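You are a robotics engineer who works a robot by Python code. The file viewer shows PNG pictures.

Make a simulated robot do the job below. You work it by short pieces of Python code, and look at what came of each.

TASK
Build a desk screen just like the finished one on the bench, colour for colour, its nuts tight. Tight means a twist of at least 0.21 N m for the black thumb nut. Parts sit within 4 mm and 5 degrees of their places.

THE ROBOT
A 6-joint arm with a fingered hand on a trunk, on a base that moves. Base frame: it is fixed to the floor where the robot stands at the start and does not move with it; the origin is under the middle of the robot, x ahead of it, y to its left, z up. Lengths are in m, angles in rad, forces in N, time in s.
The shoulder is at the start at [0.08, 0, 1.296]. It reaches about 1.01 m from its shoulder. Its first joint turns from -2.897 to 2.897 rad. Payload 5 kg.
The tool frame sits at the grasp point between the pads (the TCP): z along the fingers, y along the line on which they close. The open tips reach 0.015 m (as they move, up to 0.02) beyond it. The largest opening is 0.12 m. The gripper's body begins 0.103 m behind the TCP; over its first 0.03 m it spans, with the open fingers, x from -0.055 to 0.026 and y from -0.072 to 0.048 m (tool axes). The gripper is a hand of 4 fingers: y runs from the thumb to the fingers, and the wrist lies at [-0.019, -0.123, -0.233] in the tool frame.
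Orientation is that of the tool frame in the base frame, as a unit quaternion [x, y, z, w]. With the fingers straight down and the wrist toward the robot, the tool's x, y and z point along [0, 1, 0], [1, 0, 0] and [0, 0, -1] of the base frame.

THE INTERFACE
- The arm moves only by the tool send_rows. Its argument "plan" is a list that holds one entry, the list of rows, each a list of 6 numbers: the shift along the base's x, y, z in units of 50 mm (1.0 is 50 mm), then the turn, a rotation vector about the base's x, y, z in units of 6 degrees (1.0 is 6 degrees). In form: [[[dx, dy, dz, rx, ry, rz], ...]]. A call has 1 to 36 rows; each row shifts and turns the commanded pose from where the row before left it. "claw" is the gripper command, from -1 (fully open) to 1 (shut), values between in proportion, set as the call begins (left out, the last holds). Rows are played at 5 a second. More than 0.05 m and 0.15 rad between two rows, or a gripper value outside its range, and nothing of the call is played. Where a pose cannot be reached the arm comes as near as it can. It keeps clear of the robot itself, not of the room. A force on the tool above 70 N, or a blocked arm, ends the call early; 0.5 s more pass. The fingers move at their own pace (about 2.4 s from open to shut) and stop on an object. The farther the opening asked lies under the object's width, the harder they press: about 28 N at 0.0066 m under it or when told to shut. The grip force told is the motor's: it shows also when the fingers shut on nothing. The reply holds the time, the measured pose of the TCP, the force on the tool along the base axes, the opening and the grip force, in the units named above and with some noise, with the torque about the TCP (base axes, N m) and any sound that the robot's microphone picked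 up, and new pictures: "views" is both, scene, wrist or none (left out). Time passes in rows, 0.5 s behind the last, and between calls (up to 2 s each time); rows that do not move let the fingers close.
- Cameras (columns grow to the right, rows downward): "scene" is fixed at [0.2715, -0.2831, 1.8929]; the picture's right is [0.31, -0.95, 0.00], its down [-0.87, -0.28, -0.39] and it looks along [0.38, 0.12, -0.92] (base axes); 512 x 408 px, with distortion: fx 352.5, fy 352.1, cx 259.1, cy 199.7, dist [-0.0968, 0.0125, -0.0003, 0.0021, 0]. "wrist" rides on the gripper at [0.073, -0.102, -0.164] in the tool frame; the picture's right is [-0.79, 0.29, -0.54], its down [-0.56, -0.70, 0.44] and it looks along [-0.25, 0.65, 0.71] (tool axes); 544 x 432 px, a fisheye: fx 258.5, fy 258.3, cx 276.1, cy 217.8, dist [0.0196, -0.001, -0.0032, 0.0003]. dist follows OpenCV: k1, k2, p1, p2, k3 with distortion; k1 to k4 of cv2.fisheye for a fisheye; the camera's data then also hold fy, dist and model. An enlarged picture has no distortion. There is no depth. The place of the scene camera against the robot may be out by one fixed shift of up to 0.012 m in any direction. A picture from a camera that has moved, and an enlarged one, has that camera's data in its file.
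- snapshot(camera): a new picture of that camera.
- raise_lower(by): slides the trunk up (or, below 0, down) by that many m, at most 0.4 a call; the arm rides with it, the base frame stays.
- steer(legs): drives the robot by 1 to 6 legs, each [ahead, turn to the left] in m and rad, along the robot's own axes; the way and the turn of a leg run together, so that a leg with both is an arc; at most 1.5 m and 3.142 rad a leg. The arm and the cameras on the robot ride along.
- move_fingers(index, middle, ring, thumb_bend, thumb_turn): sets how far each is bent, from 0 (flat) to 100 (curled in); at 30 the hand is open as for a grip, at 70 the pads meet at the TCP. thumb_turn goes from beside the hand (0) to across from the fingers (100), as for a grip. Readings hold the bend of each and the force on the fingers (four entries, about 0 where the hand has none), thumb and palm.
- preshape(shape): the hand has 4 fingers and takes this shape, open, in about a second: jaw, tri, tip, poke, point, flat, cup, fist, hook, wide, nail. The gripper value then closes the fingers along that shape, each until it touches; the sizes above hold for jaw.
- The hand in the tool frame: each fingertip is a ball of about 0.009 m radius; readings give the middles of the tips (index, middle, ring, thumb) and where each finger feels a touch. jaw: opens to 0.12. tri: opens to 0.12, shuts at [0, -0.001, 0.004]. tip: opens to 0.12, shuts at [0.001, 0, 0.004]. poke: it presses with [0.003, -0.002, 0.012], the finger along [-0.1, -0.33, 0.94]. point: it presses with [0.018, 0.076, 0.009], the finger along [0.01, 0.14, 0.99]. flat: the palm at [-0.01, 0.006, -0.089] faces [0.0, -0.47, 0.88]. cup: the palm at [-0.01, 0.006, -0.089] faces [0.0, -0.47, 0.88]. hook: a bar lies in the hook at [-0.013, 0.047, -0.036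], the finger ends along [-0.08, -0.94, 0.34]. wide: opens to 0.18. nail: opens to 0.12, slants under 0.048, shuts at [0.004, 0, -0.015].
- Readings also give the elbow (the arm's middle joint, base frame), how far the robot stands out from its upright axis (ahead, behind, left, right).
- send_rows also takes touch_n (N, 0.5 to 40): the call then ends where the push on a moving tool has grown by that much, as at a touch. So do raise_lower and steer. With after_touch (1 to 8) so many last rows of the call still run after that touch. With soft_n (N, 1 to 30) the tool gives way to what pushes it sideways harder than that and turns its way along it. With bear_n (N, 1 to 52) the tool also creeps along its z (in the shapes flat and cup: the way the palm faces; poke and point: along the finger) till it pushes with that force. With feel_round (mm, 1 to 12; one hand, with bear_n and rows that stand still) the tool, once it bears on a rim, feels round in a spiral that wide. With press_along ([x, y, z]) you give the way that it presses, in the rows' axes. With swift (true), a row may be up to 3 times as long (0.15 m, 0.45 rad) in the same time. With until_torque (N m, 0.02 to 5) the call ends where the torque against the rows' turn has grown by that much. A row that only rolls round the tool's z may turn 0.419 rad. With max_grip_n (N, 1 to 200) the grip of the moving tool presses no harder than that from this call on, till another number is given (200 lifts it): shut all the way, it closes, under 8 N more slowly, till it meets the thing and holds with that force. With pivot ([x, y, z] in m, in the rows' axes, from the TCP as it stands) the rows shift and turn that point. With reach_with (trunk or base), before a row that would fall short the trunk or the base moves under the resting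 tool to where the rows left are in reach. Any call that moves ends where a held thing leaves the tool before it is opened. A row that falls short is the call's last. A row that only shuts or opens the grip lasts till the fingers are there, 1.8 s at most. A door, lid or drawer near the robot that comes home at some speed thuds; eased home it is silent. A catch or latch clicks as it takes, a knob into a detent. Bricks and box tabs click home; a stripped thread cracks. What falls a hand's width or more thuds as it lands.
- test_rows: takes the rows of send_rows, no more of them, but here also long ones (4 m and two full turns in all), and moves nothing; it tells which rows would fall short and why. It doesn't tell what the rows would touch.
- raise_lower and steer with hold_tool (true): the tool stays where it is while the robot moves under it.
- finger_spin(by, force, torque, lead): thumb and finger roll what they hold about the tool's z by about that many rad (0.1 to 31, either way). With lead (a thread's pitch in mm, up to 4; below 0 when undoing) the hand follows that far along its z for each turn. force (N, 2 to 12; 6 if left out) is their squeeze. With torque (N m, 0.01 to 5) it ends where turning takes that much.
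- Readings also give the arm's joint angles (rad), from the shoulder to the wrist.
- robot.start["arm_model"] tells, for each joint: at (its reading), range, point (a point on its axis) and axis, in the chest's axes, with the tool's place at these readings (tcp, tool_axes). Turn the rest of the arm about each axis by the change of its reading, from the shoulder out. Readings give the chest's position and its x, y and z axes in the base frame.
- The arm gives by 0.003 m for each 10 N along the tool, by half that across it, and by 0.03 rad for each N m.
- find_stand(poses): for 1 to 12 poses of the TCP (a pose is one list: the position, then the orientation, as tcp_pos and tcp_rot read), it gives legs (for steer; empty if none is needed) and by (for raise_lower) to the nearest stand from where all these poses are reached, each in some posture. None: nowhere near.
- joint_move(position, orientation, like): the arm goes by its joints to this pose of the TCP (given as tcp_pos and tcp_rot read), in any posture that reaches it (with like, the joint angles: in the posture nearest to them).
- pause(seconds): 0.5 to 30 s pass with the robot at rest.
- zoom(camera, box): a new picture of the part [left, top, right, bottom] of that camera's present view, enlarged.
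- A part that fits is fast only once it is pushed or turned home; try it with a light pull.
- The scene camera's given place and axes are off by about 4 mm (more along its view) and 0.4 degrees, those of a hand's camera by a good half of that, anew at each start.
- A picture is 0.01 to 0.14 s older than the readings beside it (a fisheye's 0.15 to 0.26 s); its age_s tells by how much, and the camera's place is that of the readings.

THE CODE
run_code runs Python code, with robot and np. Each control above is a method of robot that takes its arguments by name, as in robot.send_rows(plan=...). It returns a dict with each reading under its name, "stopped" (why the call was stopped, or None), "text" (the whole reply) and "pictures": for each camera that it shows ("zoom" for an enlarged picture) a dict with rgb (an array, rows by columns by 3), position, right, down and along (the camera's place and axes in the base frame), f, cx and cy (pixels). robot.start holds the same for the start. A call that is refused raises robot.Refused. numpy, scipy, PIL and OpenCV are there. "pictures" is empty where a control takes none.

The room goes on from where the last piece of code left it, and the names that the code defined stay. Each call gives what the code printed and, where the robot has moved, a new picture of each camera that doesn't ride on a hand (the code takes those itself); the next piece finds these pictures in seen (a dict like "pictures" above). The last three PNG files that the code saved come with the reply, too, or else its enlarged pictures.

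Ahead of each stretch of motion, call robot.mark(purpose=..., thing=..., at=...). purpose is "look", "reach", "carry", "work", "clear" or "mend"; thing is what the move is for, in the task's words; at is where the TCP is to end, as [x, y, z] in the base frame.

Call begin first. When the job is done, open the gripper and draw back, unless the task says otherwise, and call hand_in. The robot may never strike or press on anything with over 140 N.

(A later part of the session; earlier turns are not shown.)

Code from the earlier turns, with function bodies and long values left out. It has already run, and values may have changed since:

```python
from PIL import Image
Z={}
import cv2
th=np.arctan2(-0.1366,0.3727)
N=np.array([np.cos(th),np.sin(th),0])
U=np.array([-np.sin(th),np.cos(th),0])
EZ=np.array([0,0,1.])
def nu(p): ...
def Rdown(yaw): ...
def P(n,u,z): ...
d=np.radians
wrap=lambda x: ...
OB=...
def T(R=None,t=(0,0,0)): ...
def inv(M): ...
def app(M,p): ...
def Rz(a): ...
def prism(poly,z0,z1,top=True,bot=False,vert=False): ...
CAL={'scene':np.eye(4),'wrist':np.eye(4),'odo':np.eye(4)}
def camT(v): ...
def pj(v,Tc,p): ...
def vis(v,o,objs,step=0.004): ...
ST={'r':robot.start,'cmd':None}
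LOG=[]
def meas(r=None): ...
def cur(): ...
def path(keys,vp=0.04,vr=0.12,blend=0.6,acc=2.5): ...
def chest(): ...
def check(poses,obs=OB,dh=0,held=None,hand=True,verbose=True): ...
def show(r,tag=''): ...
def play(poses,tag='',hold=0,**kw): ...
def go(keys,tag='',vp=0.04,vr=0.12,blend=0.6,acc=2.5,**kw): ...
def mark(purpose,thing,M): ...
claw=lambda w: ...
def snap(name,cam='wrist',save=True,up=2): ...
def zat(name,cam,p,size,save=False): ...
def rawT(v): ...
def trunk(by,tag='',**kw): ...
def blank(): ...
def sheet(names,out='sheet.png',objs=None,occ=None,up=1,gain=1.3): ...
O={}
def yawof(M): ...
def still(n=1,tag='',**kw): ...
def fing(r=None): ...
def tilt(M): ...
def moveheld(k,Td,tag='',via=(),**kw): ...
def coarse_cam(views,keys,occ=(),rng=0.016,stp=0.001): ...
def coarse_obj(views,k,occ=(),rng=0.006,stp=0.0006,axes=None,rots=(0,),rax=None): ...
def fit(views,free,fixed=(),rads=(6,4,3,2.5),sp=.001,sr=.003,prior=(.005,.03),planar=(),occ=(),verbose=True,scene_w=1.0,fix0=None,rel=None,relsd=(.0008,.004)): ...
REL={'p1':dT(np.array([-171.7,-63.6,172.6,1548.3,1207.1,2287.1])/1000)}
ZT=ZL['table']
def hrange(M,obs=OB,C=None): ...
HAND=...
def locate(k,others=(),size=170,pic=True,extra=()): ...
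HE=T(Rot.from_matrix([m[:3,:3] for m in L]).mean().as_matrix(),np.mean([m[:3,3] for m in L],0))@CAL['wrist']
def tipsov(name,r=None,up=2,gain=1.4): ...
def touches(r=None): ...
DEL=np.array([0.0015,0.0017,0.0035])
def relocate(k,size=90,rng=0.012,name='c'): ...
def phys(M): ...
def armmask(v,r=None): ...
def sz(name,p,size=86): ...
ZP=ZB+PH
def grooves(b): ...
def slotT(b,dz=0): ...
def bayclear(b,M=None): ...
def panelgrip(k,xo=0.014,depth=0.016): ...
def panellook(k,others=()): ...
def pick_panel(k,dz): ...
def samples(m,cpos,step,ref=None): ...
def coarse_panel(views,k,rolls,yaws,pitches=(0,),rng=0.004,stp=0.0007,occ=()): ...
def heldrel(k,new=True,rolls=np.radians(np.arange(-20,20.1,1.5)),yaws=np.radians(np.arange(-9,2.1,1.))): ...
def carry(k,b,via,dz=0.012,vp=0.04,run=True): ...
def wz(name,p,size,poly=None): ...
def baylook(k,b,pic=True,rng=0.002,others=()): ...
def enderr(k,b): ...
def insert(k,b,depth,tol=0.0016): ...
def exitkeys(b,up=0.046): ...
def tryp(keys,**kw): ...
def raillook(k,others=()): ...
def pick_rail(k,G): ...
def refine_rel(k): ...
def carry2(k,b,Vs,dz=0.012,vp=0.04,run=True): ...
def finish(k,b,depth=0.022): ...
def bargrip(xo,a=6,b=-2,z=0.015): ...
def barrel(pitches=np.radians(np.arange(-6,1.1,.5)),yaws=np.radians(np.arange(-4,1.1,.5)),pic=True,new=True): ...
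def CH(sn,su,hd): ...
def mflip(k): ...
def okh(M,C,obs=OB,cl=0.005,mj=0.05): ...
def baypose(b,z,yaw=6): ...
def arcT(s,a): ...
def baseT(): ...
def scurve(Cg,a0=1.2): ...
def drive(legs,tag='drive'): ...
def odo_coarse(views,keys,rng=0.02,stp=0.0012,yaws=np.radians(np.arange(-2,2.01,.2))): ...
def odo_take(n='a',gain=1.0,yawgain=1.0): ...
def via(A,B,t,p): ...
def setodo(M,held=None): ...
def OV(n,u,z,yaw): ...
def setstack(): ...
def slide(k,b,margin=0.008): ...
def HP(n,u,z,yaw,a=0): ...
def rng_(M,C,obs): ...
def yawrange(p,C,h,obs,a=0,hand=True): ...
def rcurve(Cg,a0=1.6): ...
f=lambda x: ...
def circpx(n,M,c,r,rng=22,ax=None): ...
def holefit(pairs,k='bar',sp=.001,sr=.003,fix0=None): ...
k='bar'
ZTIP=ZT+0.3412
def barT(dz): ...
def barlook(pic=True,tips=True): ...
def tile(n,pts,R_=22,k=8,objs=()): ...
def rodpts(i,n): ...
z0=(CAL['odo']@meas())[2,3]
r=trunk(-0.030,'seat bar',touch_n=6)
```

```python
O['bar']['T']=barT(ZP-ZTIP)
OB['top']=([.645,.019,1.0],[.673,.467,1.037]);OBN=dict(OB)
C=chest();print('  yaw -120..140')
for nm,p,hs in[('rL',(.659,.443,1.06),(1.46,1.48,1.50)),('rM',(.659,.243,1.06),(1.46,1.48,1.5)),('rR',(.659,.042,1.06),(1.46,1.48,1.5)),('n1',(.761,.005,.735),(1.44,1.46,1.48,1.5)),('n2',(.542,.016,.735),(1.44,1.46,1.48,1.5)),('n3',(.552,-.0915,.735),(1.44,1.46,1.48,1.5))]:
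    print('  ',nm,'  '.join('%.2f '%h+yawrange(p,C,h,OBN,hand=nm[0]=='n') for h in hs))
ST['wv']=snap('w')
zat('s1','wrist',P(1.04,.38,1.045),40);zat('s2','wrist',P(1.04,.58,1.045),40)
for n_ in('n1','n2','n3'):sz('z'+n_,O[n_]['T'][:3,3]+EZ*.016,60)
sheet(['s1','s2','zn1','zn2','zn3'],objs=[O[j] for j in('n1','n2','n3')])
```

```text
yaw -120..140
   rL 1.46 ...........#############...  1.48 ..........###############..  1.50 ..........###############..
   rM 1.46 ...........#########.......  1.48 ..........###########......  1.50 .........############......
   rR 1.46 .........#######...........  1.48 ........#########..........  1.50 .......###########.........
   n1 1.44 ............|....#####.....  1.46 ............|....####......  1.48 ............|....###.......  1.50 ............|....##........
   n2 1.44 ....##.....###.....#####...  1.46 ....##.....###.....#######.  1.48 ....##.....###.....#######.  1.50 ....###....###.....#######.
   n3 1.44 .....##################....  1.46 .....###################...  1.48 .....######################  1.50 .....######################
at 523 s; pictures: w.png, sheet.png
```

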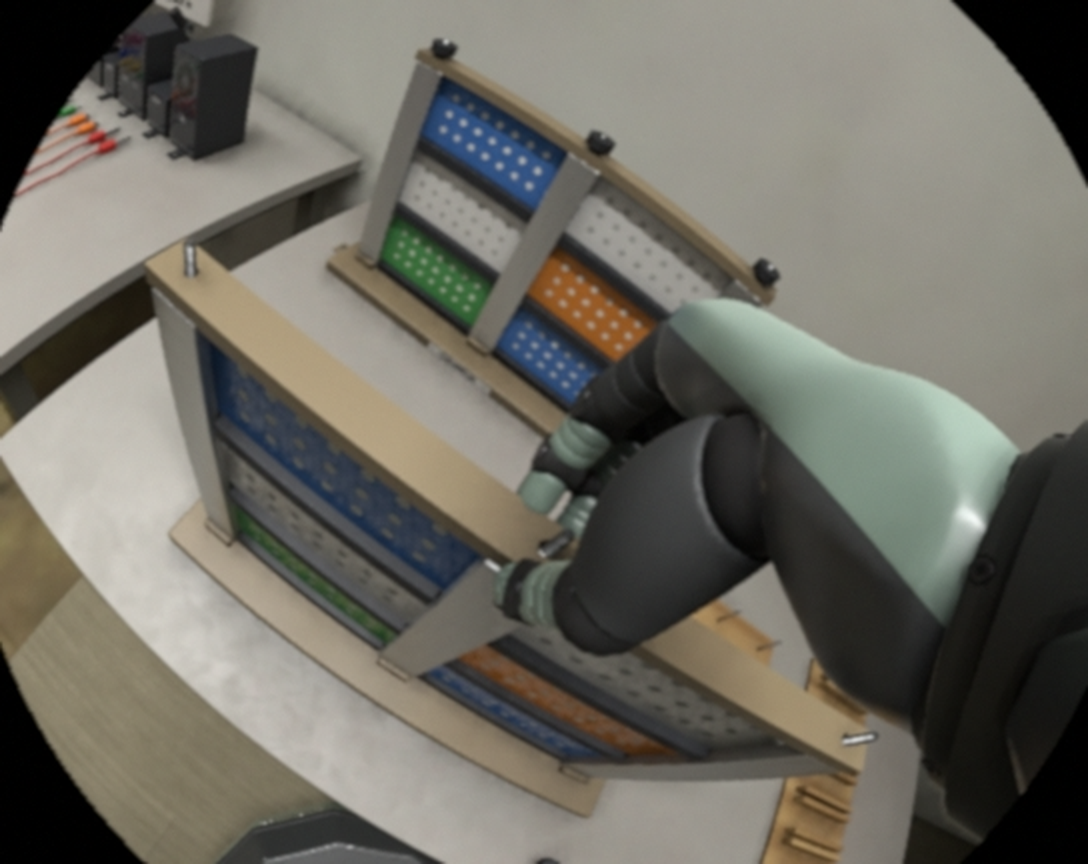

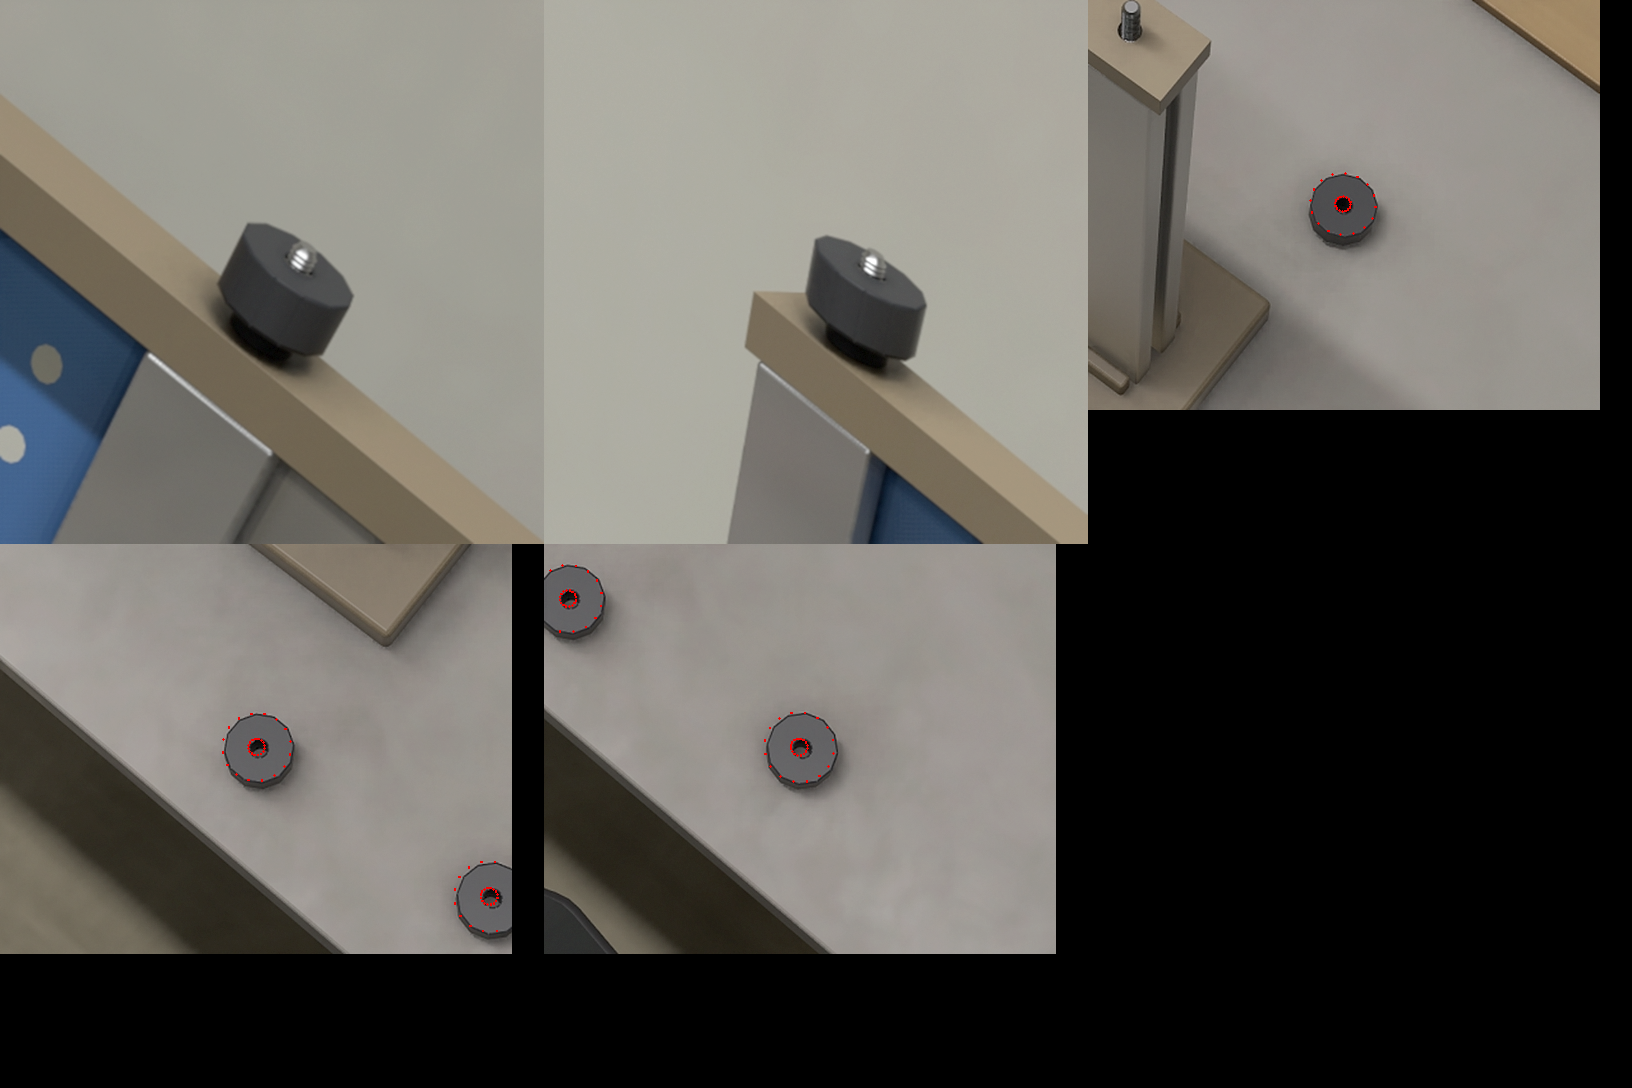

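```python
def nutmodel(R_=13.6,H=16.2,hc=4.2,rb=3.3,rc=8):
    a=(np.arange(12)+.5)*np.pi/6;poly=list(zip(R_*np.cos(a),R_*np.sin(a)))
    E=prism(poly,hc,H,True,True,False);r=R_*np.cos(np.pi/12)
    B=[((-r*np.cos(t),-r*np.sin(t),hc),(r*np.cos(t),r*np.sin(t),H)) for t in np.radians([15,30,45,60,75])]+[((-5.6,-5.6,0),(5.6,5.6,hc))]
    return dict(E=np.array(E)/1000,B=np.array(B)/1000,C=np.array([[0,0,H,rb]])/1000,rods=np.zeros((0,5)))
def nutkeep(o,cpos):
    """lower rim only where it faces the camera"""
    c=app(inv(o['T']),cpos)[:2];c/=np.linalg.norm(c);H=o['m']['C'][0,2]
    return lambda pl:(pl[:,2]>H-1e-4)|((pl[:,:2]@c)>0.004)
_vis0=vis
def vis(v,o,objs,step=0.004):
    if o['kind']=='nut':o['keep']=nutkeep(o,camT(v)[:3,3]);step=0.002
    return _vis0(v,o,objs,step)
for n_ in('n1','n2','n3'):
    O[n_]['m']=nutmodel();O[n_]['c']=np.array([0,0,.0102]);O[n_]['T']=T(Rz(th),O[n_]['T'][:3,3])
    coarse_obj(['z'+n_],n_,rng=0.002,stp=0.0003,axes=(N,U),rots=np.radians(np.arange(-15,15,2.)))
    fit(['z'+n_],[],[],planar=[n_],rads=(3,2.5),prior=(.002,.2));print(n_,nu(O[n_]['T'][:3,3]),yawof(O[n_]['T']).round(1))
c=cur();E=T(None,EZ*.065)@c
mark('clear','top bar',E)
r=still(1,'open',claw=claw(0.046))
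r=go([E],'clear',vp=0.03)
r=robot.preshape(shape='tip');ST['r']=r;LOG.append(r);show(r,'tip');print(r['text'])
ST['wv']=snap('w')
sheet(['zn1','zn2','zn3'],objs=[O[j] for j in('n1','n2','n3')])
```

```text
fix [0. 0. 0. 0. 0. 0.] d [-0.1  0.1 -2.1] sd [ 0.1  0.1 50.1]
   zn1/n1:60/67
n1 [0.7608 0.0043 0.7166] -7.1
  fix [0. 0. 0. 0. 0. 0.] d [-0.   0.1 -3.5] sd [ 0.1  0.1 51. ]
   zn2/n2:49/66
n2 [0.5425 0.0153 0.7166] -1.2
  fix [0. 0. 0. 0. 0. 0.] d [  0.1  -0.2 -62.8] sd [ 0.1  0.1 45.1]
   zn3/n3:45/67
n3 [ 0.552  -0.0923  0.7166] -8.6
open t524.3 nuz [0.6615 0.2428 1.0408]  F [-0.9 -0.3  0.3] M [ 0.    0.02 -0.04] w 0.0471 g 0.1 h 1.501 stop: None
clear t525.7 nuz [0.6614 0.2423 1.1057]  err mm [ 0.  -0.4 -0.1] mrad [ 0. -0. -0.] F [ 0.  -0.6  0.3] M [-0.02  0.    0.04] w 0.0471 g 0.0 h 1.501 stop: None
tip t526.6 nuz [0.6612 0.2423 1.1055]  err mm [-0.2 -0.4 -0.3] mrad [ 0. -0. -0.] F [ 0.3 -0.6 -0.2] M [0.02 0.03 0.02] w 0.1168 g 0.1 h 1.501 stop: None
t: 526.6
tcp_pos: [0.705, -0.0003, 1.1055]
tcp_rot: [0.779, 0.624, 0.046, -0.039]
wrist_force: [0.1, -0.7, -0.2]
ft_torque: [0.03, 0.02, 0.02]
gripper_width: 0.1168
finger_force: 0.1
shape: tip
bend: [31.0, 91.0, 92.0, 30.0, 97.0]
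finger forces: [0.0, 0.1, 0.1, 0.0, 0.1, 0.0]
fingertips: [[0.0007, 0.0661, 0.0046], [-0.0115, -0.0049, -0.0519], [-0.0325, -0.0085, -0.0603], [0.0007, -0.0689, 0.003]]
joint angles: [0.41, 0.094, 0.0, 2.356, -0.099, -1.803, 0.305]
elbow: [0.3323, -0.0465, 1.0962]
trunk travel left (down, up): [-0.782, 0.058]
robot x, y, heading: [0.1831, -0.0941, 0.511]
stands out: [0.564, 0.296, 0.338, 0.338]
chest position: [0.1842, -0.0921, 1.501]
chest axes: [[0.8721, 0.4893, 0.0], [-0.4893, 0.8721, 0.0], [0.0, 0.0, 1.0]]
at 527 s; pictures: scene, w.png, sheet.png
```

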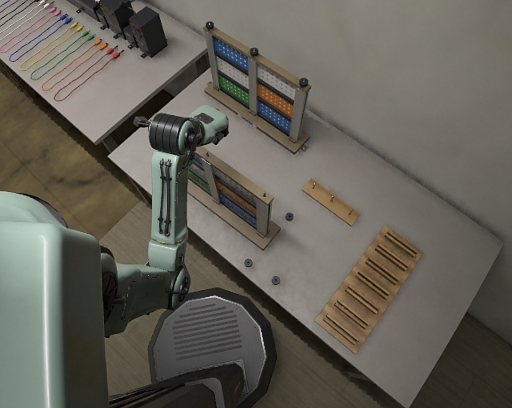

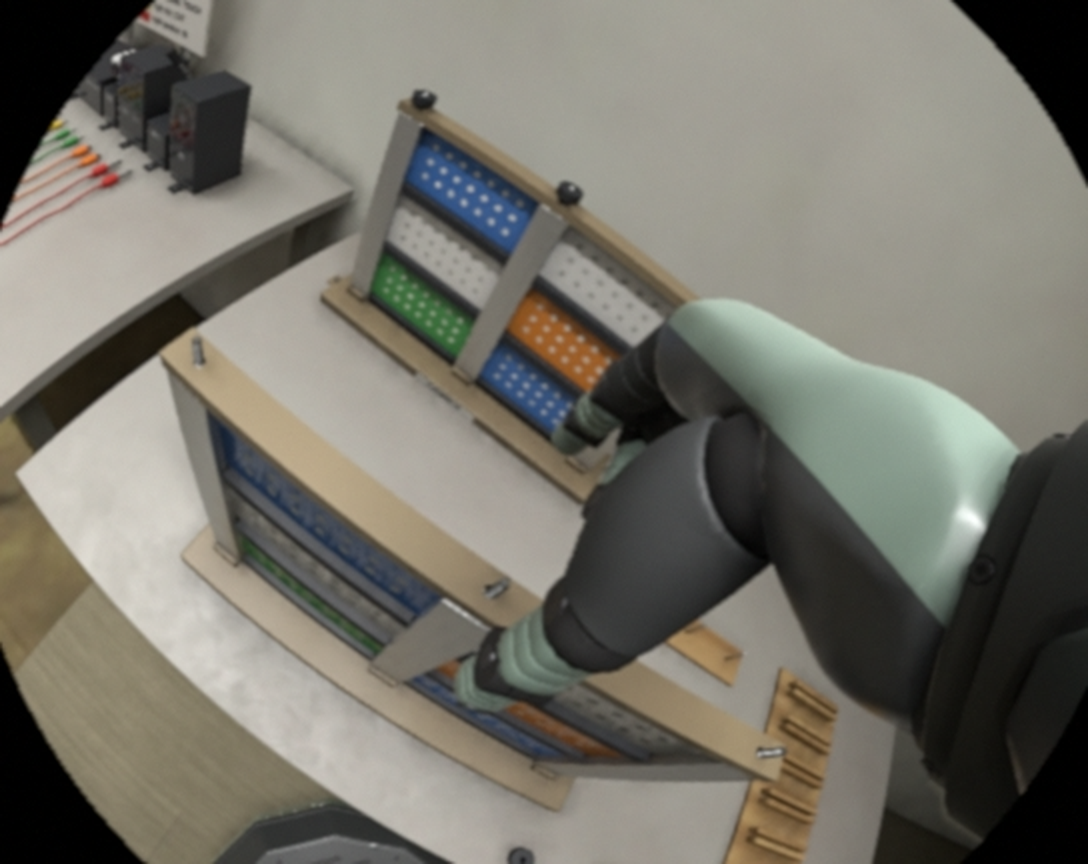

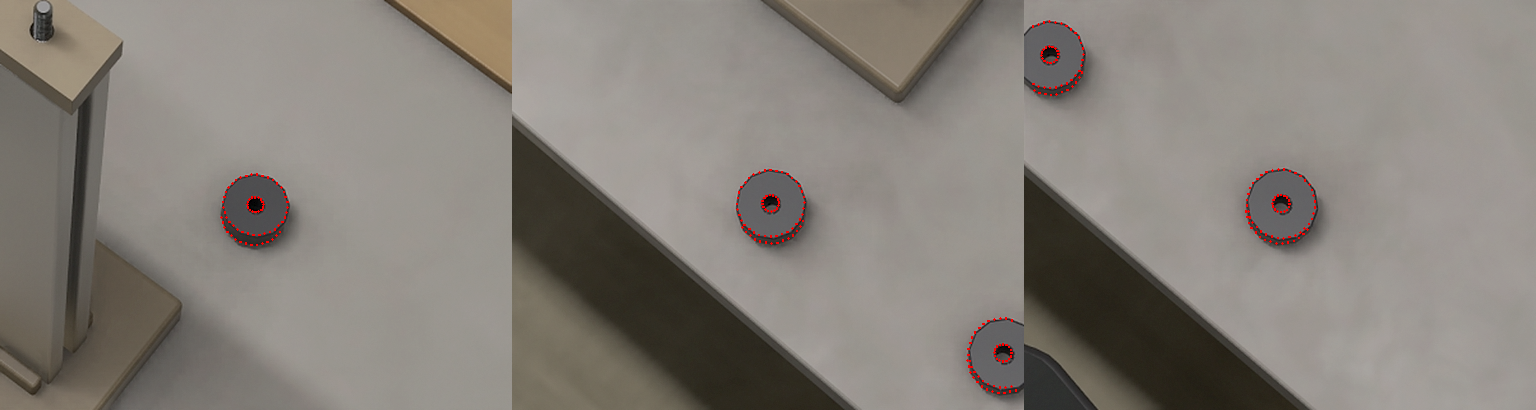

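```python
HAND_JAW=HAND
HAND=[((0.001,0.03,0),0.011),((0.001,0.03,0),0.011),((0,-0.03,0),0.011),((0.004,0.046,-0.009),0.011),((-0.036,0.02,-0.05),0.012),((0.008,0.058,-0.04),0.012),((-0.036,0.04,-0.06),0.014),((-0.014,0.025,-0.09),0.03),((-0.04,0.02,-0.09),0.02),((0.01,0.02,-0.09),0.02),((0,-0.05,-0.06),0.02)]
PIN=np.array([0.001,-0.0005,0.0038])   # middle of the pinch in the tool frame
HG=0.0118
def nutgrip(k,near):
    M=O[k]['T'];y0=yawof(M);yw=y0+30*round((near-y0)/30);R=Rdown(th+d(yw));print('  hand yaw %.1f'%yw)
    return phys(T(R,np.r_[M[:2,3],ZT+HG]-R@PIN))
def nutlook(k,others=(),pic=True):
    ST['wv']=snap('v',save=False);M=O[k]['T'].copy();p=app(M,O[k]['c'])
    zat('a','wrist',p,64);vs=['a']
    for j,(q,s) in enumerate(others):wz('e%d'%j,q,s);vs.append('e%d'%j)
    ks=[j for j in('n1','n2','n3','base','p3') if j!=k and (j[0]!='n' or O[j]['T'][2,3]<.8)]
    x=coarse_cam(vs,[k]+ks,rng=0.02)
    coarse_obj(['a'],k,rng=0.001,stp=0.0005,axes=(N,U),rots=np.radians(np.arange(-14,15,2.)))
    x=fit(vs,[],ks,planar=[k],fix0=x,prior=(.0005,.2),sp=.0015)
    Mt=camT('a')@inv(HE)@T(None,DEL);A_=inv(Mt)@O[k]['T'];t=(app(A_,[0,0,HG])-PIN)*1000
    dy=(yawof(O[k]['T'])-np.degrees(wrap(np.arctan2(Mt[1,1],Mt[0,1])-th))+15)%30-15
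    print('  nut from pinch (tool)',t.round(1),'flats off by %.1f'%dy,'hand by camera',(nu((camT('a')@inv(HE))[:3,3]-cur()[:3,3])*1000).round(1))
    if pic:sheet(vs,objs=[O[j] for j in[k]+ks])
    return t,dy
k='n3';G=nutgrip(k,45);c=cur();A=T(None,EZ*.03)@G
pp=tryp([HP(.655,.02,1.105,25,2),HP(.60,-.10,1.04,42),HP(.555,-.095,.88,50),A],blend=0.9)
if pp:
    mark('reach','thumb nut',G);r=play(pp,'over n3',claw=claw(0.040),hold=2);fing()
    t,dy=nutlook(k,[(P(.60,.03,.73),130)])
```

```text
hand yaw 51.4
19 rows; clear {'h:table': (35, 18), 'h:rM': (42, 0), 'h:rR': (30, 6), 'h:pR': (53, 7), 'h:top': (41, 7)} max dq [0.14 0.04 0.   0.12 0.1  0.08 0.16] q6 -1.98 -1.51 end q [ 1.66 -0.07  0.    1.48  0.64 -1.51 -1.77]
over n3 t530.9 nuz [ 0.5524 -0.0947  0.766 ]  err mm [-0.8  0.1 -0.2] mrad [ 0.  0. -3.] F [-0.7  0.5  0.8] M [-0.03 -0.    0.02] w 0.0376 g 0.0 h 1.501 stop: None
   ff [0.0, 0.0, 0.1, 0.0, 0.0, 0.0] bend [56.0, 93.0, 95.0, 57.0, 100.0] tips [[-0.4, 29.1, 5.3], [-10.6, -4.4, -55.6], [-32.9, -8.0, -66.1], [1.1, -29.9, 4.5]] []
  fix [-0.4  0.7  2.7  1.   1.7 -1.1] d [  0.2   0.6 168.3] sd [ 0.2  0.2 17.6]
   a/n3:42/67 e0/n2:56/66 e0/base:20/48
  nut from pinch (tool) [ 0.2 -1.8 28.6] flats off by -6.1 hand by camera [ 1.4  1.4 -1.4]
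at 531 s; pictures: scene, sheet.png
```

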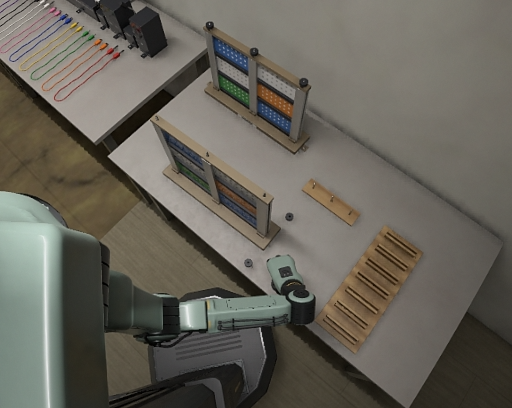

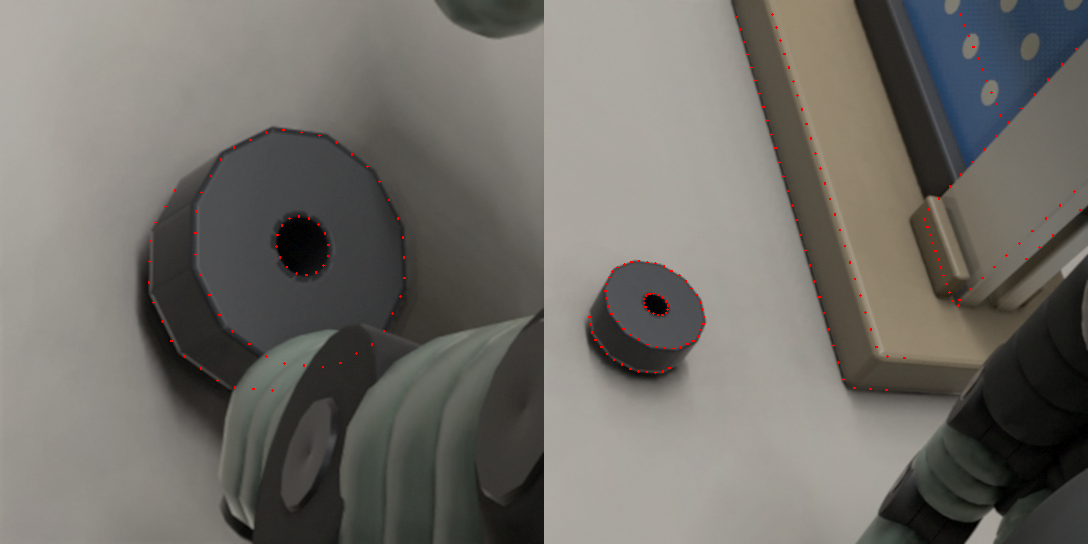

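```python
def nutheld(k,pic=True,tiltfree=True):
    ST['wv']=snap('v',save=False);M=camT(ST['wv'])@REL[k];O[k]['T']=M
    v=zat('a','wrist',app(M,O[k]['c']),64);fingmask(v)
    coarse_obj(['a'],k,rng=0.004,stp=0.0003,axes=(N,U),rots=np.radians(np.arange(-14,15,2.)))
    fit(['a'],[k],[],rads=(7,5,4,3),prior=(.001,.08),sp=1e-5,sr=1e-5);REL[k]=inv(camT('a'))@O[k]['T']
    Mt=camT('a')@inv(HE)@T(None,DEL);A_=inv(Mt)@O[k]['T']
    print('  nut from pinch (tool)',((app(A_,[0,0,HG])-PIN)*1000).round(1),'axis in tool (deg)',np.degrees(-A_[:2,2]).round(1),'tilt',tilt(O[k]['T']))
    if pic:sheet(['a'],objs=[O[k]])
def fingmask(v,r=None):
    r=r or ST['r'];Tc=camT({**v,'fix':np.eye(4)});Mt=Tc@inv(HE)@T(None,DEL);tp=np.array(r['fingertips']);m=np.zeros(v['rgb'].shape[:2],np.uint8)
    S=[(tp[3]+(np.array([-.005,-.055,-.09])-tp[3])*s,.0105+.016*s) for s in np.linspace(0,1,21)]
    for p,rr in S:
        p=app(Mt,p);dep=(p-Tc[:3,3])@Tc[:3,2]
        if dep<.05:continue
        uv=pj(v,Tc,p[None])[0]
        if np.abs(uv).max()<5000:cv2.circle(m,(int(uv[0]),int(uv[1])),int(v['f']*rr/dep*1.05),1,-1)
    v['mask']=m>0
def pick_nut(k,t,dy):
    c=cur();pv=app(c@T(None,DEL),PIN);G=T(None,c[:3,:3]@(t/1000)*[1,1,0]-EZ*(t[2]-0.8)/1000)@T(None,pv)@T(Rz(d(dy)))@T(None,-pv)@c
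    V=T(None,EZ*.014)@G
    r=go([V,G],'down',vp=0.008,vr=0.05,acc=1,blend=.4,touch_n=3,hold=2);fing()
    if r['stopped']:return False
    ST['wv']=snap('v',save=False);v=zat('a','wrist',app(O[k]['T'],O[k]['c']),64);fingmask(v)
    x=coarse_cam(['a'],[k],rng=0.02);x=fit(['a'],[],[k],fix0=x,sp=.0015,verbose=False);REL[k]=inv(camT('a'))@O[k]['T']
    Mt=camT('a')@inv(HE)@T(None,DEL);t=(app(inv(Mt)@O[k]['T'],[0,0,HG])-PIN)*1000;print('  nut from pinch',t.round(1));sheet(['a'],out='before.png',objs=[O[k]])
    if abs(t[0])>2 or abs(t[1])>4 or abs(t[2])>2.5:return False
    r=still(3,'pinch',claw=1.0,max_grip_n=12);fing();return r['gripper_width']>0.015
ok=pick_nut(k,t,dy);print(ok)
if ok:nutheld(k)
```

```text
down t532.7 nuz [ 0.5526 -0.0956  0.7389]  err mm [0.9 0.6 0.5] mrad [ 7.  3. -1.] F [-0.6 -0.7 -0.2] M [-0.02 -0.02 -0.01] w 0.0376 g 0.1 h 1.501 stop: None
   ff [0.1, 0.1, 0.0, 0.0, 0.1, 0.0] bend [56.0, 93.0, 95.0, 57.0, 100.0] tips [[-0.4, 29.1, 5.3], [-10.6, -4.4, -55.6], [-32.9, -8.0, -66.1], [1.1, -29.9, 4.5]] []
  nut from pinch [-0.8  0.5  1.3]
pinch t534.6 nuz [ 0.5526 -0.0955  0.7389]  err mm [0.9 0.7 0.5] mrad [3. 3. 2.] F [-0.  -0.5 -0.7] M [-0.04  0.02  0.02] w 0.0216 g 5.3 h 1.501 stop: None
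   ff [4.4, 0.1, 0.0, 0.0, 4.6, 0.0] bend [62.0, 100.0, 100.0, 62.0, 100.0] tips [[0.0, 20.2, 5.2], [-11.2, -3.6, -68.3], [-33.6, -6.5, -75.9], [-0.1, -22.2, 2.7]] ['touch: [[-0.0011, 0.0141, 0.0056], -, -, [-0.0006, -0.0155, 0.004]]']
True
  fix [-0. -0.  0.  0. -0.  0.] d [-0.1 -0.1 -0.  -8.4  5.9 -4.5] sd [ 0.3  0.1  0.4 10.   6.8 17.4]
   a/n3:38/45
  nut from pinch (tool) [-1.2 -1.4  1.3] axis in tool (deg) [-0.6 -0.7] tilt [0.13 0.59]
at 535 s; pictures: scene, before.png, sheet.png
```

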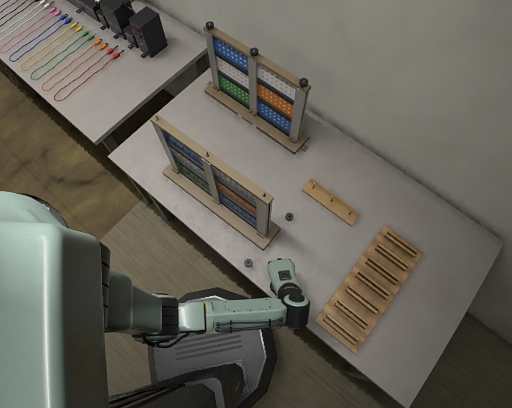

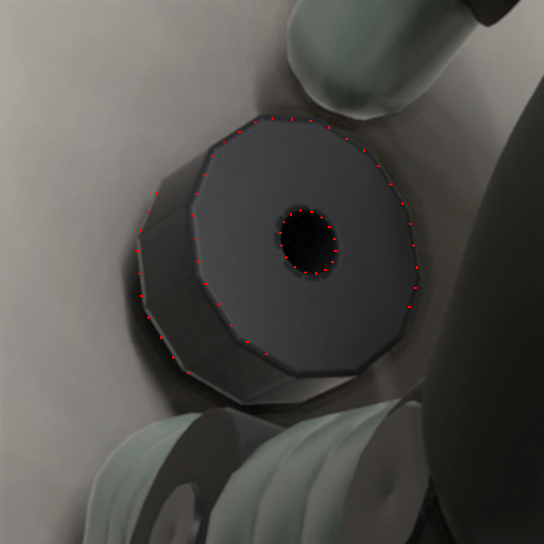

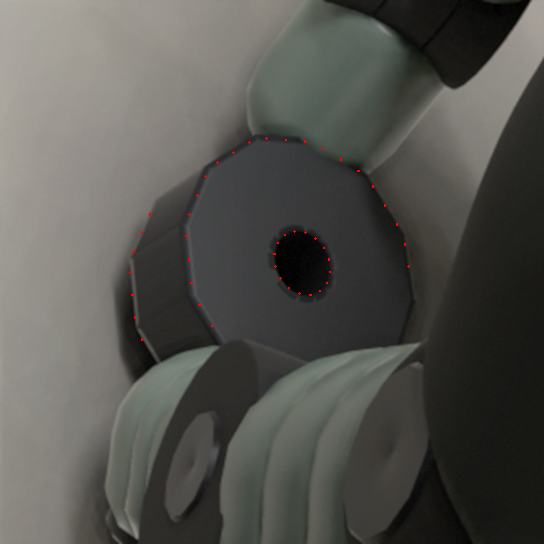

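```python
RI={'R':0,'M':1,'L':2}
def tipof(rod): return app(O['base']['T'],[0,(RI[rod]-1)*.2005,.3412])
def handyaw(M): return np.degrees(wrap(np.arctan2(M[1,1],M[0,1])-th))
def nuthand(k,rod,dz,yaw):
    """hand pose, fingers straight down, that puts the nut's bore dz over the rod tip"""
    p=app(inv(cur())@O[k]['T'],[0,0,0]);R=Rdown(th+d(yaw));return T(R,tipof(rod)+EZ*dz-R@p)
def movehand(k,keys,tag,**kw):
    c=cur();r=go(keys,tag,**kw);O[k]['T']=cur()@inv(c)@O[k]['T'];return r
def rodlook(k,rod,pic=True):
    ST['wv']=snap('v',save=False);tp=tipof(rod);M=camT(ST['wv'])@REL[k];O[k]['T']=M
    v=zat('a','wrist',app(M,O[k]['c']),64);fingmask(v)
    v=zat('b','wrist',tp-EZ*.014,84);fingmask(v)
    vs=['b'];oth=[j for j in 'LMR' if j!=rod]
    for j in oth:
        q=tipof(j)-EZ*.02;Tc=camT(ST['wv']);dv=(q-Tc[:3,3])/np.linalg.norm(q-Tc[:3,3])
        if dv@Tc[:3,2]>0.45:wz('e'+j,q,90);vs.append('e'+j)
    wz('f',tp-EZ*.12-N*.01,170);vs.append('f')
    ks=['bar','base','p1','p2','p3'];occ=[k,'b1','w1','L2','R1','o','w2']+[j for j in('n1','n2','n3') if j!=k]
    x=coarse_cam(vs,ks,occ);x=fit(vs,[],ks,fix0=x,occ=occ,sp=.0015,verbose=pic);Z['a']['fix']=Z['b']['fix']
    x0=x;O[k]['T']=camT('a')@REL[k]
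    coarse_obj(['a'],k,rng=0.003,stp=0.0003,axes=(N,U),rots=np.radians(np.arange(-14,15,2.)))
    Fx=Z['a']['fix'].copy();od=Z['a']['odo'].copy();Z['a']['odo']=camT('a')@inv(rawT(Z['a'])@CAL['wrist'])
    fit(['a'],[k],[],rads=(7,5,4,3),prior=(.0007,.08),sp=1e-5,sr=1e-5,verbose=pic);REL[k]=inv(camT('a'))@O[k]['T']
    Z['a']['odo']=od;Z['a']['fix']=Fx
    Mt=camT('a')@inv(HE)@T(None,DEL);A_=inv(Mt)@O[k]['T'];e=nu(O[k]['T'][:3,3]-tp)*1000
    print('  bore-tip (n,u,up)',e.round(2),'tilt',tilt(O[k]['T']),'| from pinch',((app(A_,[0,0,HG])-PIN)*1000).round(1),'axis in tool',np.degrees(-A_[:2,2]).round(1),'| hand by camera',(nu((camT('a')@inv(HE))[:3,3]-cur()[:3,3])*1000).round(1))
    if pic:sheet(['a']+vs,objs=[O[j] for j in[k]+ks],occ=[O[j] for j in ks+occ])
    else:blank()
    return e
rod='M';c=cur();H=nuthand(k,rod,0.022,45)
keys=[T(None,EZ*.12)@c,HP(.60,-.10,1.05,45),HP(.655,.03,1.118,45),T(None,EZ*.012-U*.03)@H,H]
pp=tryp(keys,blend=0.9)
if pp:
    mark('carry','thumb nut',nuthand(k,rod,0,45));r=movehand(k,keys,'over rod',blend=0.9,hold=2);fing()
    e=rodlook(k,rod)
```

```text
row 8 joint limit [ 1.5477  0.0627  0.      2.1801  0.7352 -2.0381 -1.0601]
row 9 joint limit [ 1.4608  0.0893  0.      2.235   0.7315 -2.0545 -0.9437]
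row 10 joint limit [ 1.3593  0.1095  0.      2.2769  0.7095 -2.0537 -0.8365]
row 11 joint limit [ 1.2524  0.132   0.      2.308   0.6761 -2.0495 -0.7362]
row 12 joint limit [ 1.139   0.1427  0.      2.3325  0.628  -2.0339 -0.6483]
row 13 joint limit [ 1.0207  0.1364  0.      2.3502  0.5665 -2.0025 -0.5747]
19 rows; clear {'h:table': (17, 0), 'h:rM': (36, 17), 'h:rR': (34, 11), 'h:pR': (58, 10), 'h:top': (45, 10)} max dq [0.12 0.05 0.   0.14 0.07 0.09 0.12] q6 -2.05 -1.42 end q [ 0.56  0.14  0.    2.29  0.29 -1.83 -0.32]
would fall short: row 9 (row 9: joint 5 at its end (1 is at the shoulder); short by 0.011 m and 0.0 rad; another posture of the arm reaches the last pose; with reach_with the robot looks for a place from which the rows are in reach)
fingertips at the last pose, as now bent (base frame): [[0.721, 0.008, 1.096], [0.704, -0.013, 1.169], [0.711, -0.034, 1.177], [0.682, -0.011, 1.098]]
at 535 s; pictures: scene
```

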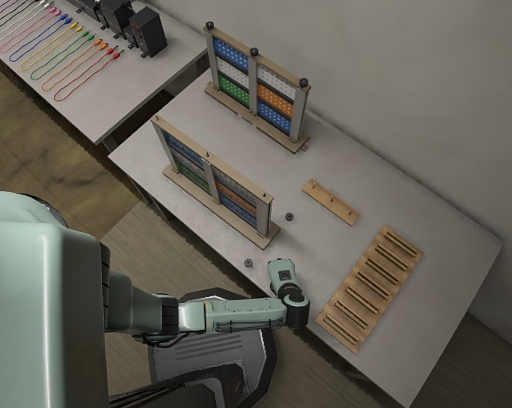

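```python
up=0.05;c=T(None,EZ*up)@cur()
keys=[T(None,EZ*.08)@c,HP(.605,-.095,1.05,38),HP(.66,.04,1.112,35),T(None,EZ*.01-U*.03)@H,H]
Q=check(path([c]+keys,blend=0.9),dh=up)
if Q[:,5].min()>-1.98:
    mark('carry','thumb nut',nuthand(k,rod,0,45));r=trunk(up,'lift');O[k]['T']=T(None,EZ*up)@O[k]['T'];fing()
    if tryp(keys,blend=0.9):
        r=movehand(k,keys,'over rod',blend=0.9,hold=2);fing()
        e=rodlook(k,rod)
```

```text
18 rows; clear {'h:rM': (36, 16), 'h:rR': (29, 10), 'h:pR': (53, 9), 'h:top': (40, 9)} max dq [0.11 0.03 0.   0.13 0.05 0.08 0.12] q6 -1.85 -1.42 end q [ 0.56  0.05  0.    2.21  0.29 -1.67 -0.37]
lift t535.9 nuz [ 0.5509 -0.0963  0.7883]  err mm [-0.8 -0.1 -0.1] mrad [ 4.  1. -1.] F [-0.7 -0.1 -0.3] M [0.02 0.02 0.  ] w 0.0216 g 5.5 h 1.5524 stop: None
   ff [4.4, 0.0, 0.0, 0.0, 4.5, 0.0] bend [62.0, 100.0, 100.0, 62.0, 100.0] tips [[0.0, 20.2, 5.2], [-10.3, -2.5, -68.2], [-32.8, -5.9, -77.4], [-0.1, -22.2, 2.7]] ['touch: [[-0.0003, 0.0131, 0.0056], -, -, [-0.001, -0.0154, 0.0042]]']
18 rows; clear {'h:rM': (36, 16), 'h:rR': (29, 10), 'h:pR': (53, 9), 'h:top': (40, 9)} max dq [0.11 0.03 0.   0.13 0.05 0.08 0.12] q6 -1.85 -1.41 end q [ 0.56  0.05  0.    2.21  0.29 -1.67 -0.37]
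over rod t540.2 nuz [0.6598 0.2396 1.1012]  err mm [ 0.1 -1.   0.4] mrad [ 6. -1. -3.] F [-0.2 -0.2 -0.4] M [0.04 0.01 0.01] w 0.022 g 5.3 h 1.5525 stop: None
   ff [3.9, 0.0, 0.1, 0.0, 4.1, 0.0] bend [62.0, 100.0, 100.0, 62.0, 100.0] tips [[2.4, 18.9, 5.5], [-10.9, -3.6, -69.4], [-33.2, -5.3, -77.8], [-0.1, -22.2, 2.7]] ['touch: [[-0.0006, 0.013, 0.005], -, -, [-0.0016, -0.0149, 0.0035]]']
  fix [-2.6  0.9  2.8  2.8  3.4 -4.9] d [] sd []
   b/bar:34/46 b/p2:21/38 eL/bar:37/56 eR/bar:31/34 f/bar:67/77 f/base:65/120 f/p1:20/44 f/p2:128/137
  fix [-0.  0.  0. -0. -0.  0.] d [  0.1   0.2   0.3  33.  -37.1  44.6] sd [ 0.3  0.1  0.4 10.6  7.4 18.1]
   a/n3:30/44
  bore-tip (n,u,up) [ 1.71  0.26 20.05] tilt [-1.85 -1.76] | from pinch [-2.2 -1.5  1. ] axis in tool [-0.1  2.1] | hand by camera [ 1.1  2.3 -2.3]
at 540 s; pictures: scene, sheet.png
```

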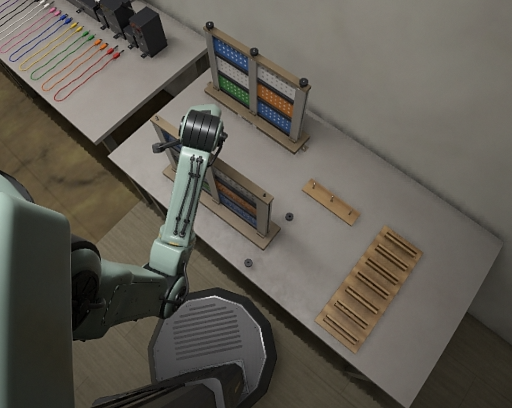

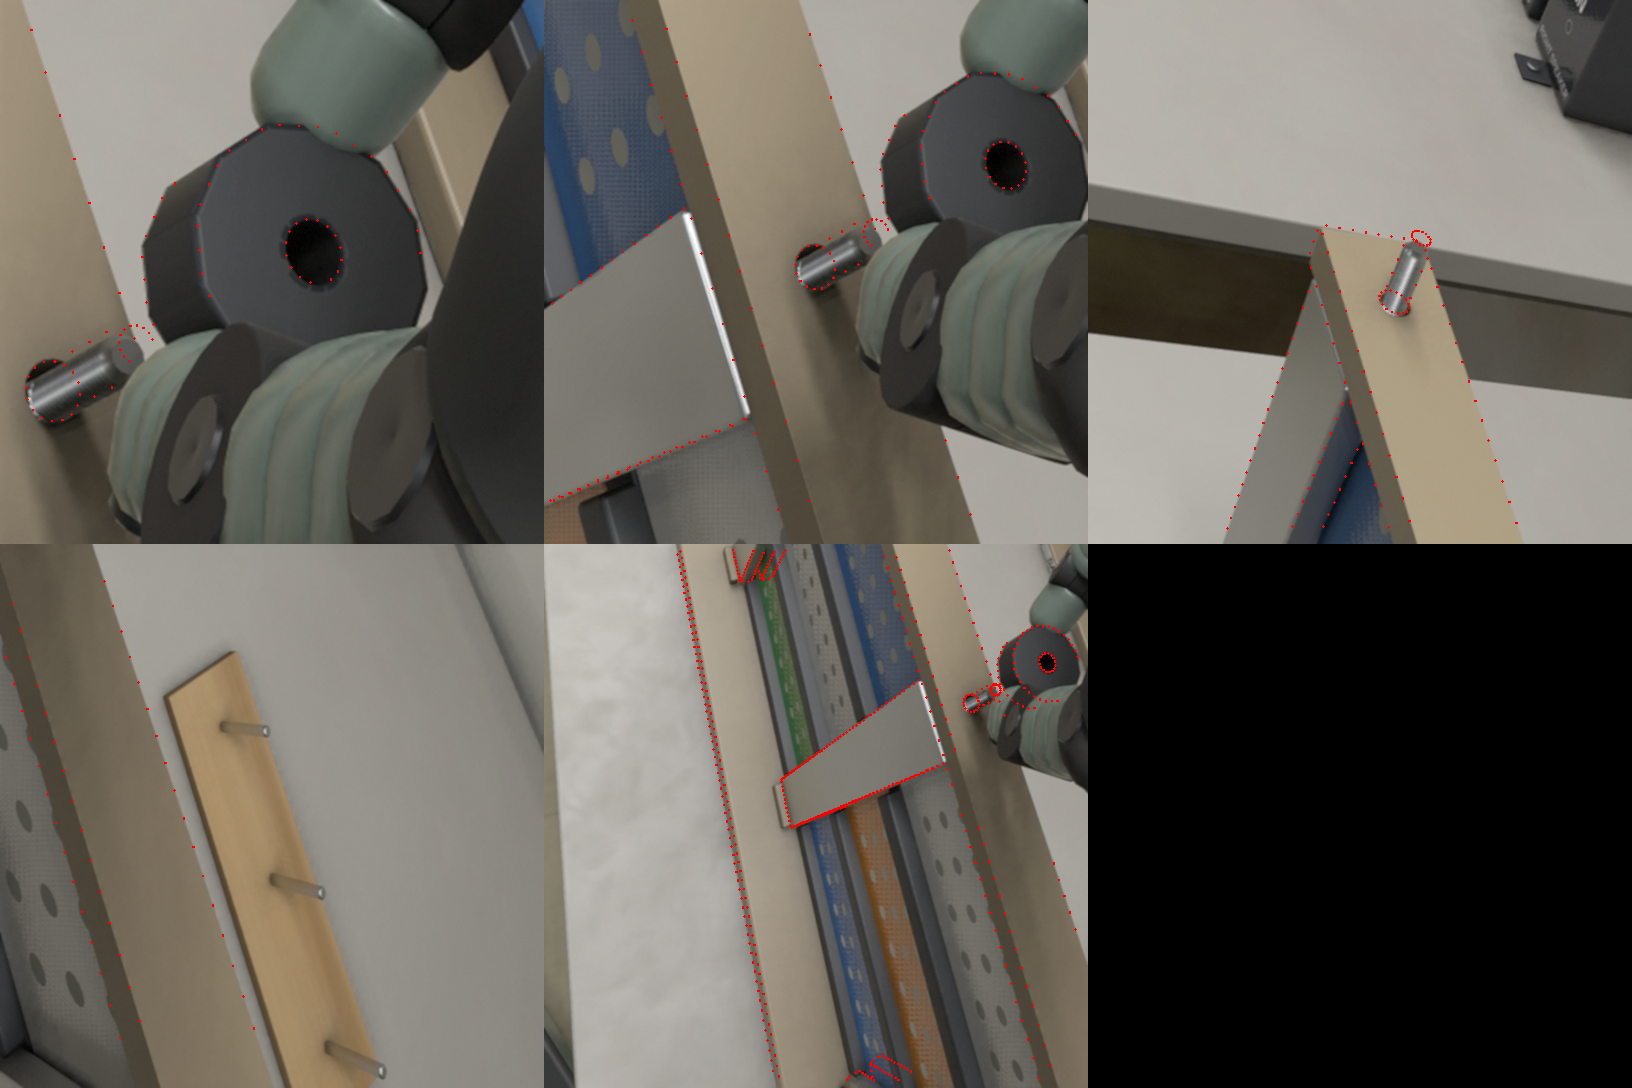

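```python
O['bar']['T']=barT(-.0315)@T(None,(.0007,.0005,0))
O['base']['m']['C'][:,3]=.002
# more points on the part of each rod that stands above the bar
r0=O['base']['m']['rods'][:3].copy();ex=[]
for rr in r0:
    for z in(0,.002,.004):ex.append([rr[0],rr[1],rr[3]-.031+z,rr[3]+.001,.003])
O['base']['m']['rods']=np.array(ex)
for n_ in('n1','n2','n3'):O[n_]['m']=nutmodel(rb=3.45)
e=rodlook(k,rod)
S_=Image.new('RGB',(420*2,420))
for i,(n_,j) in enumerate((('b',1),('eL',2))):S_.paste(tile(n_,rodpts(j,n_),70,3),(420*i,0))
S_.save('tiles.png')
```

```text
fix [-0.9 -1.3  1.2  0.5  2.4 -5.1] d [] sd []
   b/bar:36/46 b/p2:21/44 eL/bar:43/56 eL/base:27/34 eL/p1:28/31 eR/bar:33/35 f/bar:69/78 f/base:82/132 f/p1:20/44 f/p2:123/145
  fix [-0.  0. -0. -0. -0. -0.] d [  0.1   0.1   0.    1.5  -0.6 -25.3] sd [ 0.3  0.1  0.4  9.9  8.8 18.8]
   a/n3:24/44
  bore-tip (n,u,up) [ 1.98  0.85 22.9 ] tilt [-1.77 -1.75] | from pinch [-2.2 -1.4  1. ] axis in tool [0.  2.2] | hand by camera [1.3 2.8 0.5]
at 540 s; pictures: sheet.png, tiles.png
```

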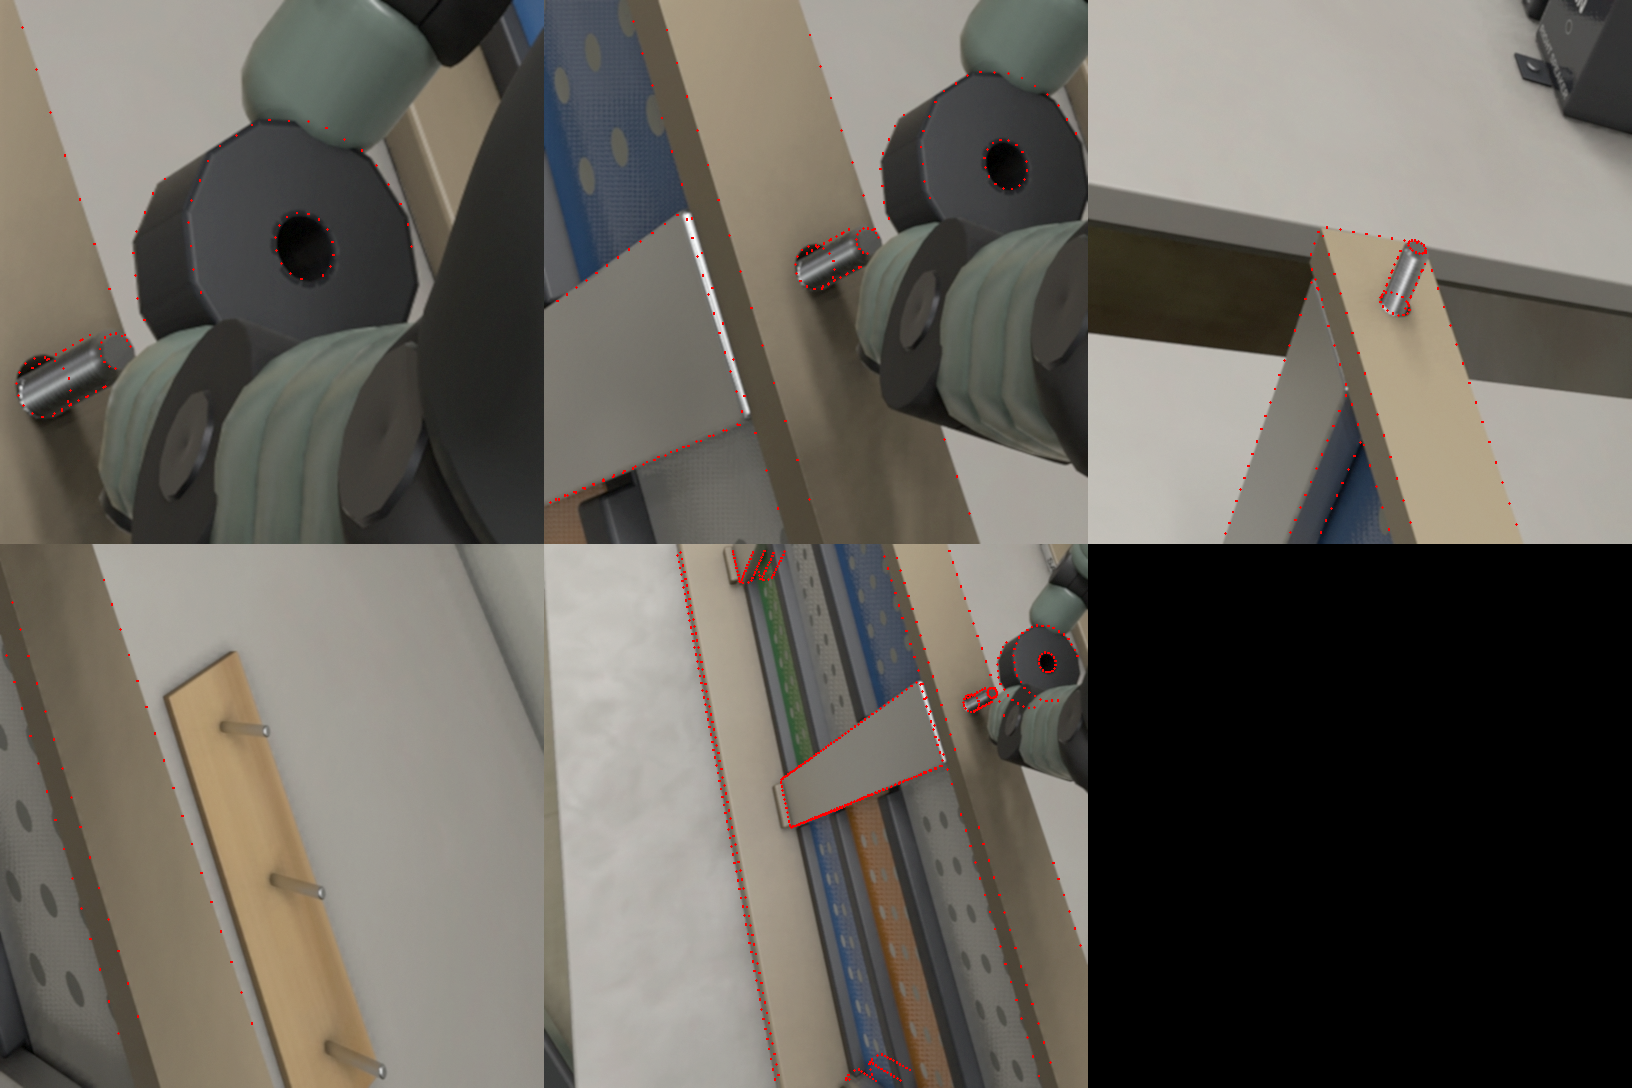

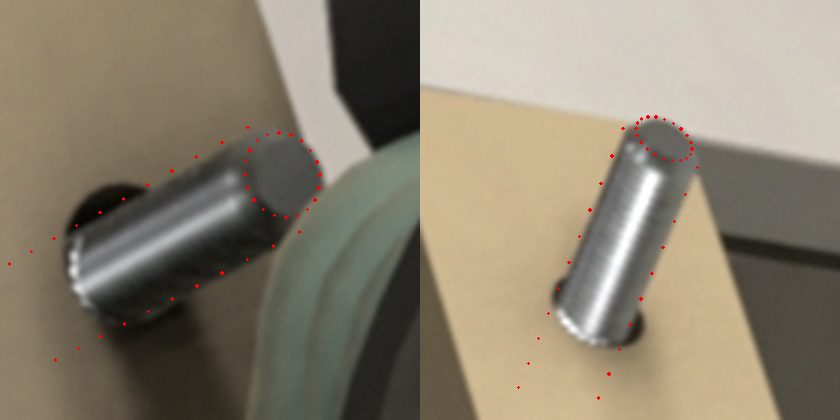

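```python
def nutto(k,rod,dz,tag,**kw):
    dp=tipof(rod)+EZ*dz-O[k]['T'][:3,3];c=cur();keys=[T(None,dp)@c]
    if dp[2]<-.012:keys=[T(None,dp*[1,1,.5])@c]+keys
    return movehand(k,keys,tag,**kw)
r=nutto(k,rod,.003,'align',vp=0.006,acc=1,blend=.3,hold=2);fing()
e=rodlook(k,rod)
```

```text
align t541.7 nuz [0.6579 0.2393 1.0806]  err mm [ 0.2 -0.4 -0.3] mrad [ 6. -1. -3.] F [ 0.7 -0.4 -0.3] M [ 0.02 -0.02 -0.03] w 0.022 g 5.8 h 1.5525 stop: None
   ff [4.0, 0.0, 0.0, 0.0, 4.1, 0.0] bend [62.0, 100.0, 100.0, 62.0, 100.0] tips [[2.4, 18.9, 5.5], [-10.4, -2.9, -67.9], [-33.2, -5.3, -77.8], [-0.1, -22.2, 2.7]] ['touch: [[-0.0012, 0.013, 0.005], -, -, [-0.0015, -0.0153, 0.0024]]']
  fix [-1.6 -0.3  1.2  1.3  1.5 -4.4] d [] sd []
   b/bar:30/35 b/p2:16/36 eL/bar:45/56 eL/base:25/34 eL/p1:27/32 eR/bar:28/31 f/bar:50/60 f/base:57/100 f/p1:14/39 f/p2:129/139
  fix [ 0. -0. -0.  0.  0. -0.] d [ -0.1  -0.1  -0.1 -22.4  27.5 -67.6] sd [ 0.3  0.1  0.5 10.8  9.4 20.4]
   a/n3:25/44
  bore-tip (n,u,up) [-0.22 -0.71  1.87] tilt [-0.6  -0.12] | from pinch [-2.2 -1.4  1.1] axis in tool [-0.4  0.2] | hand by camera [ 1.4  2.5 -0.5]
at 542 s; pictures: scene, sheet.png
```

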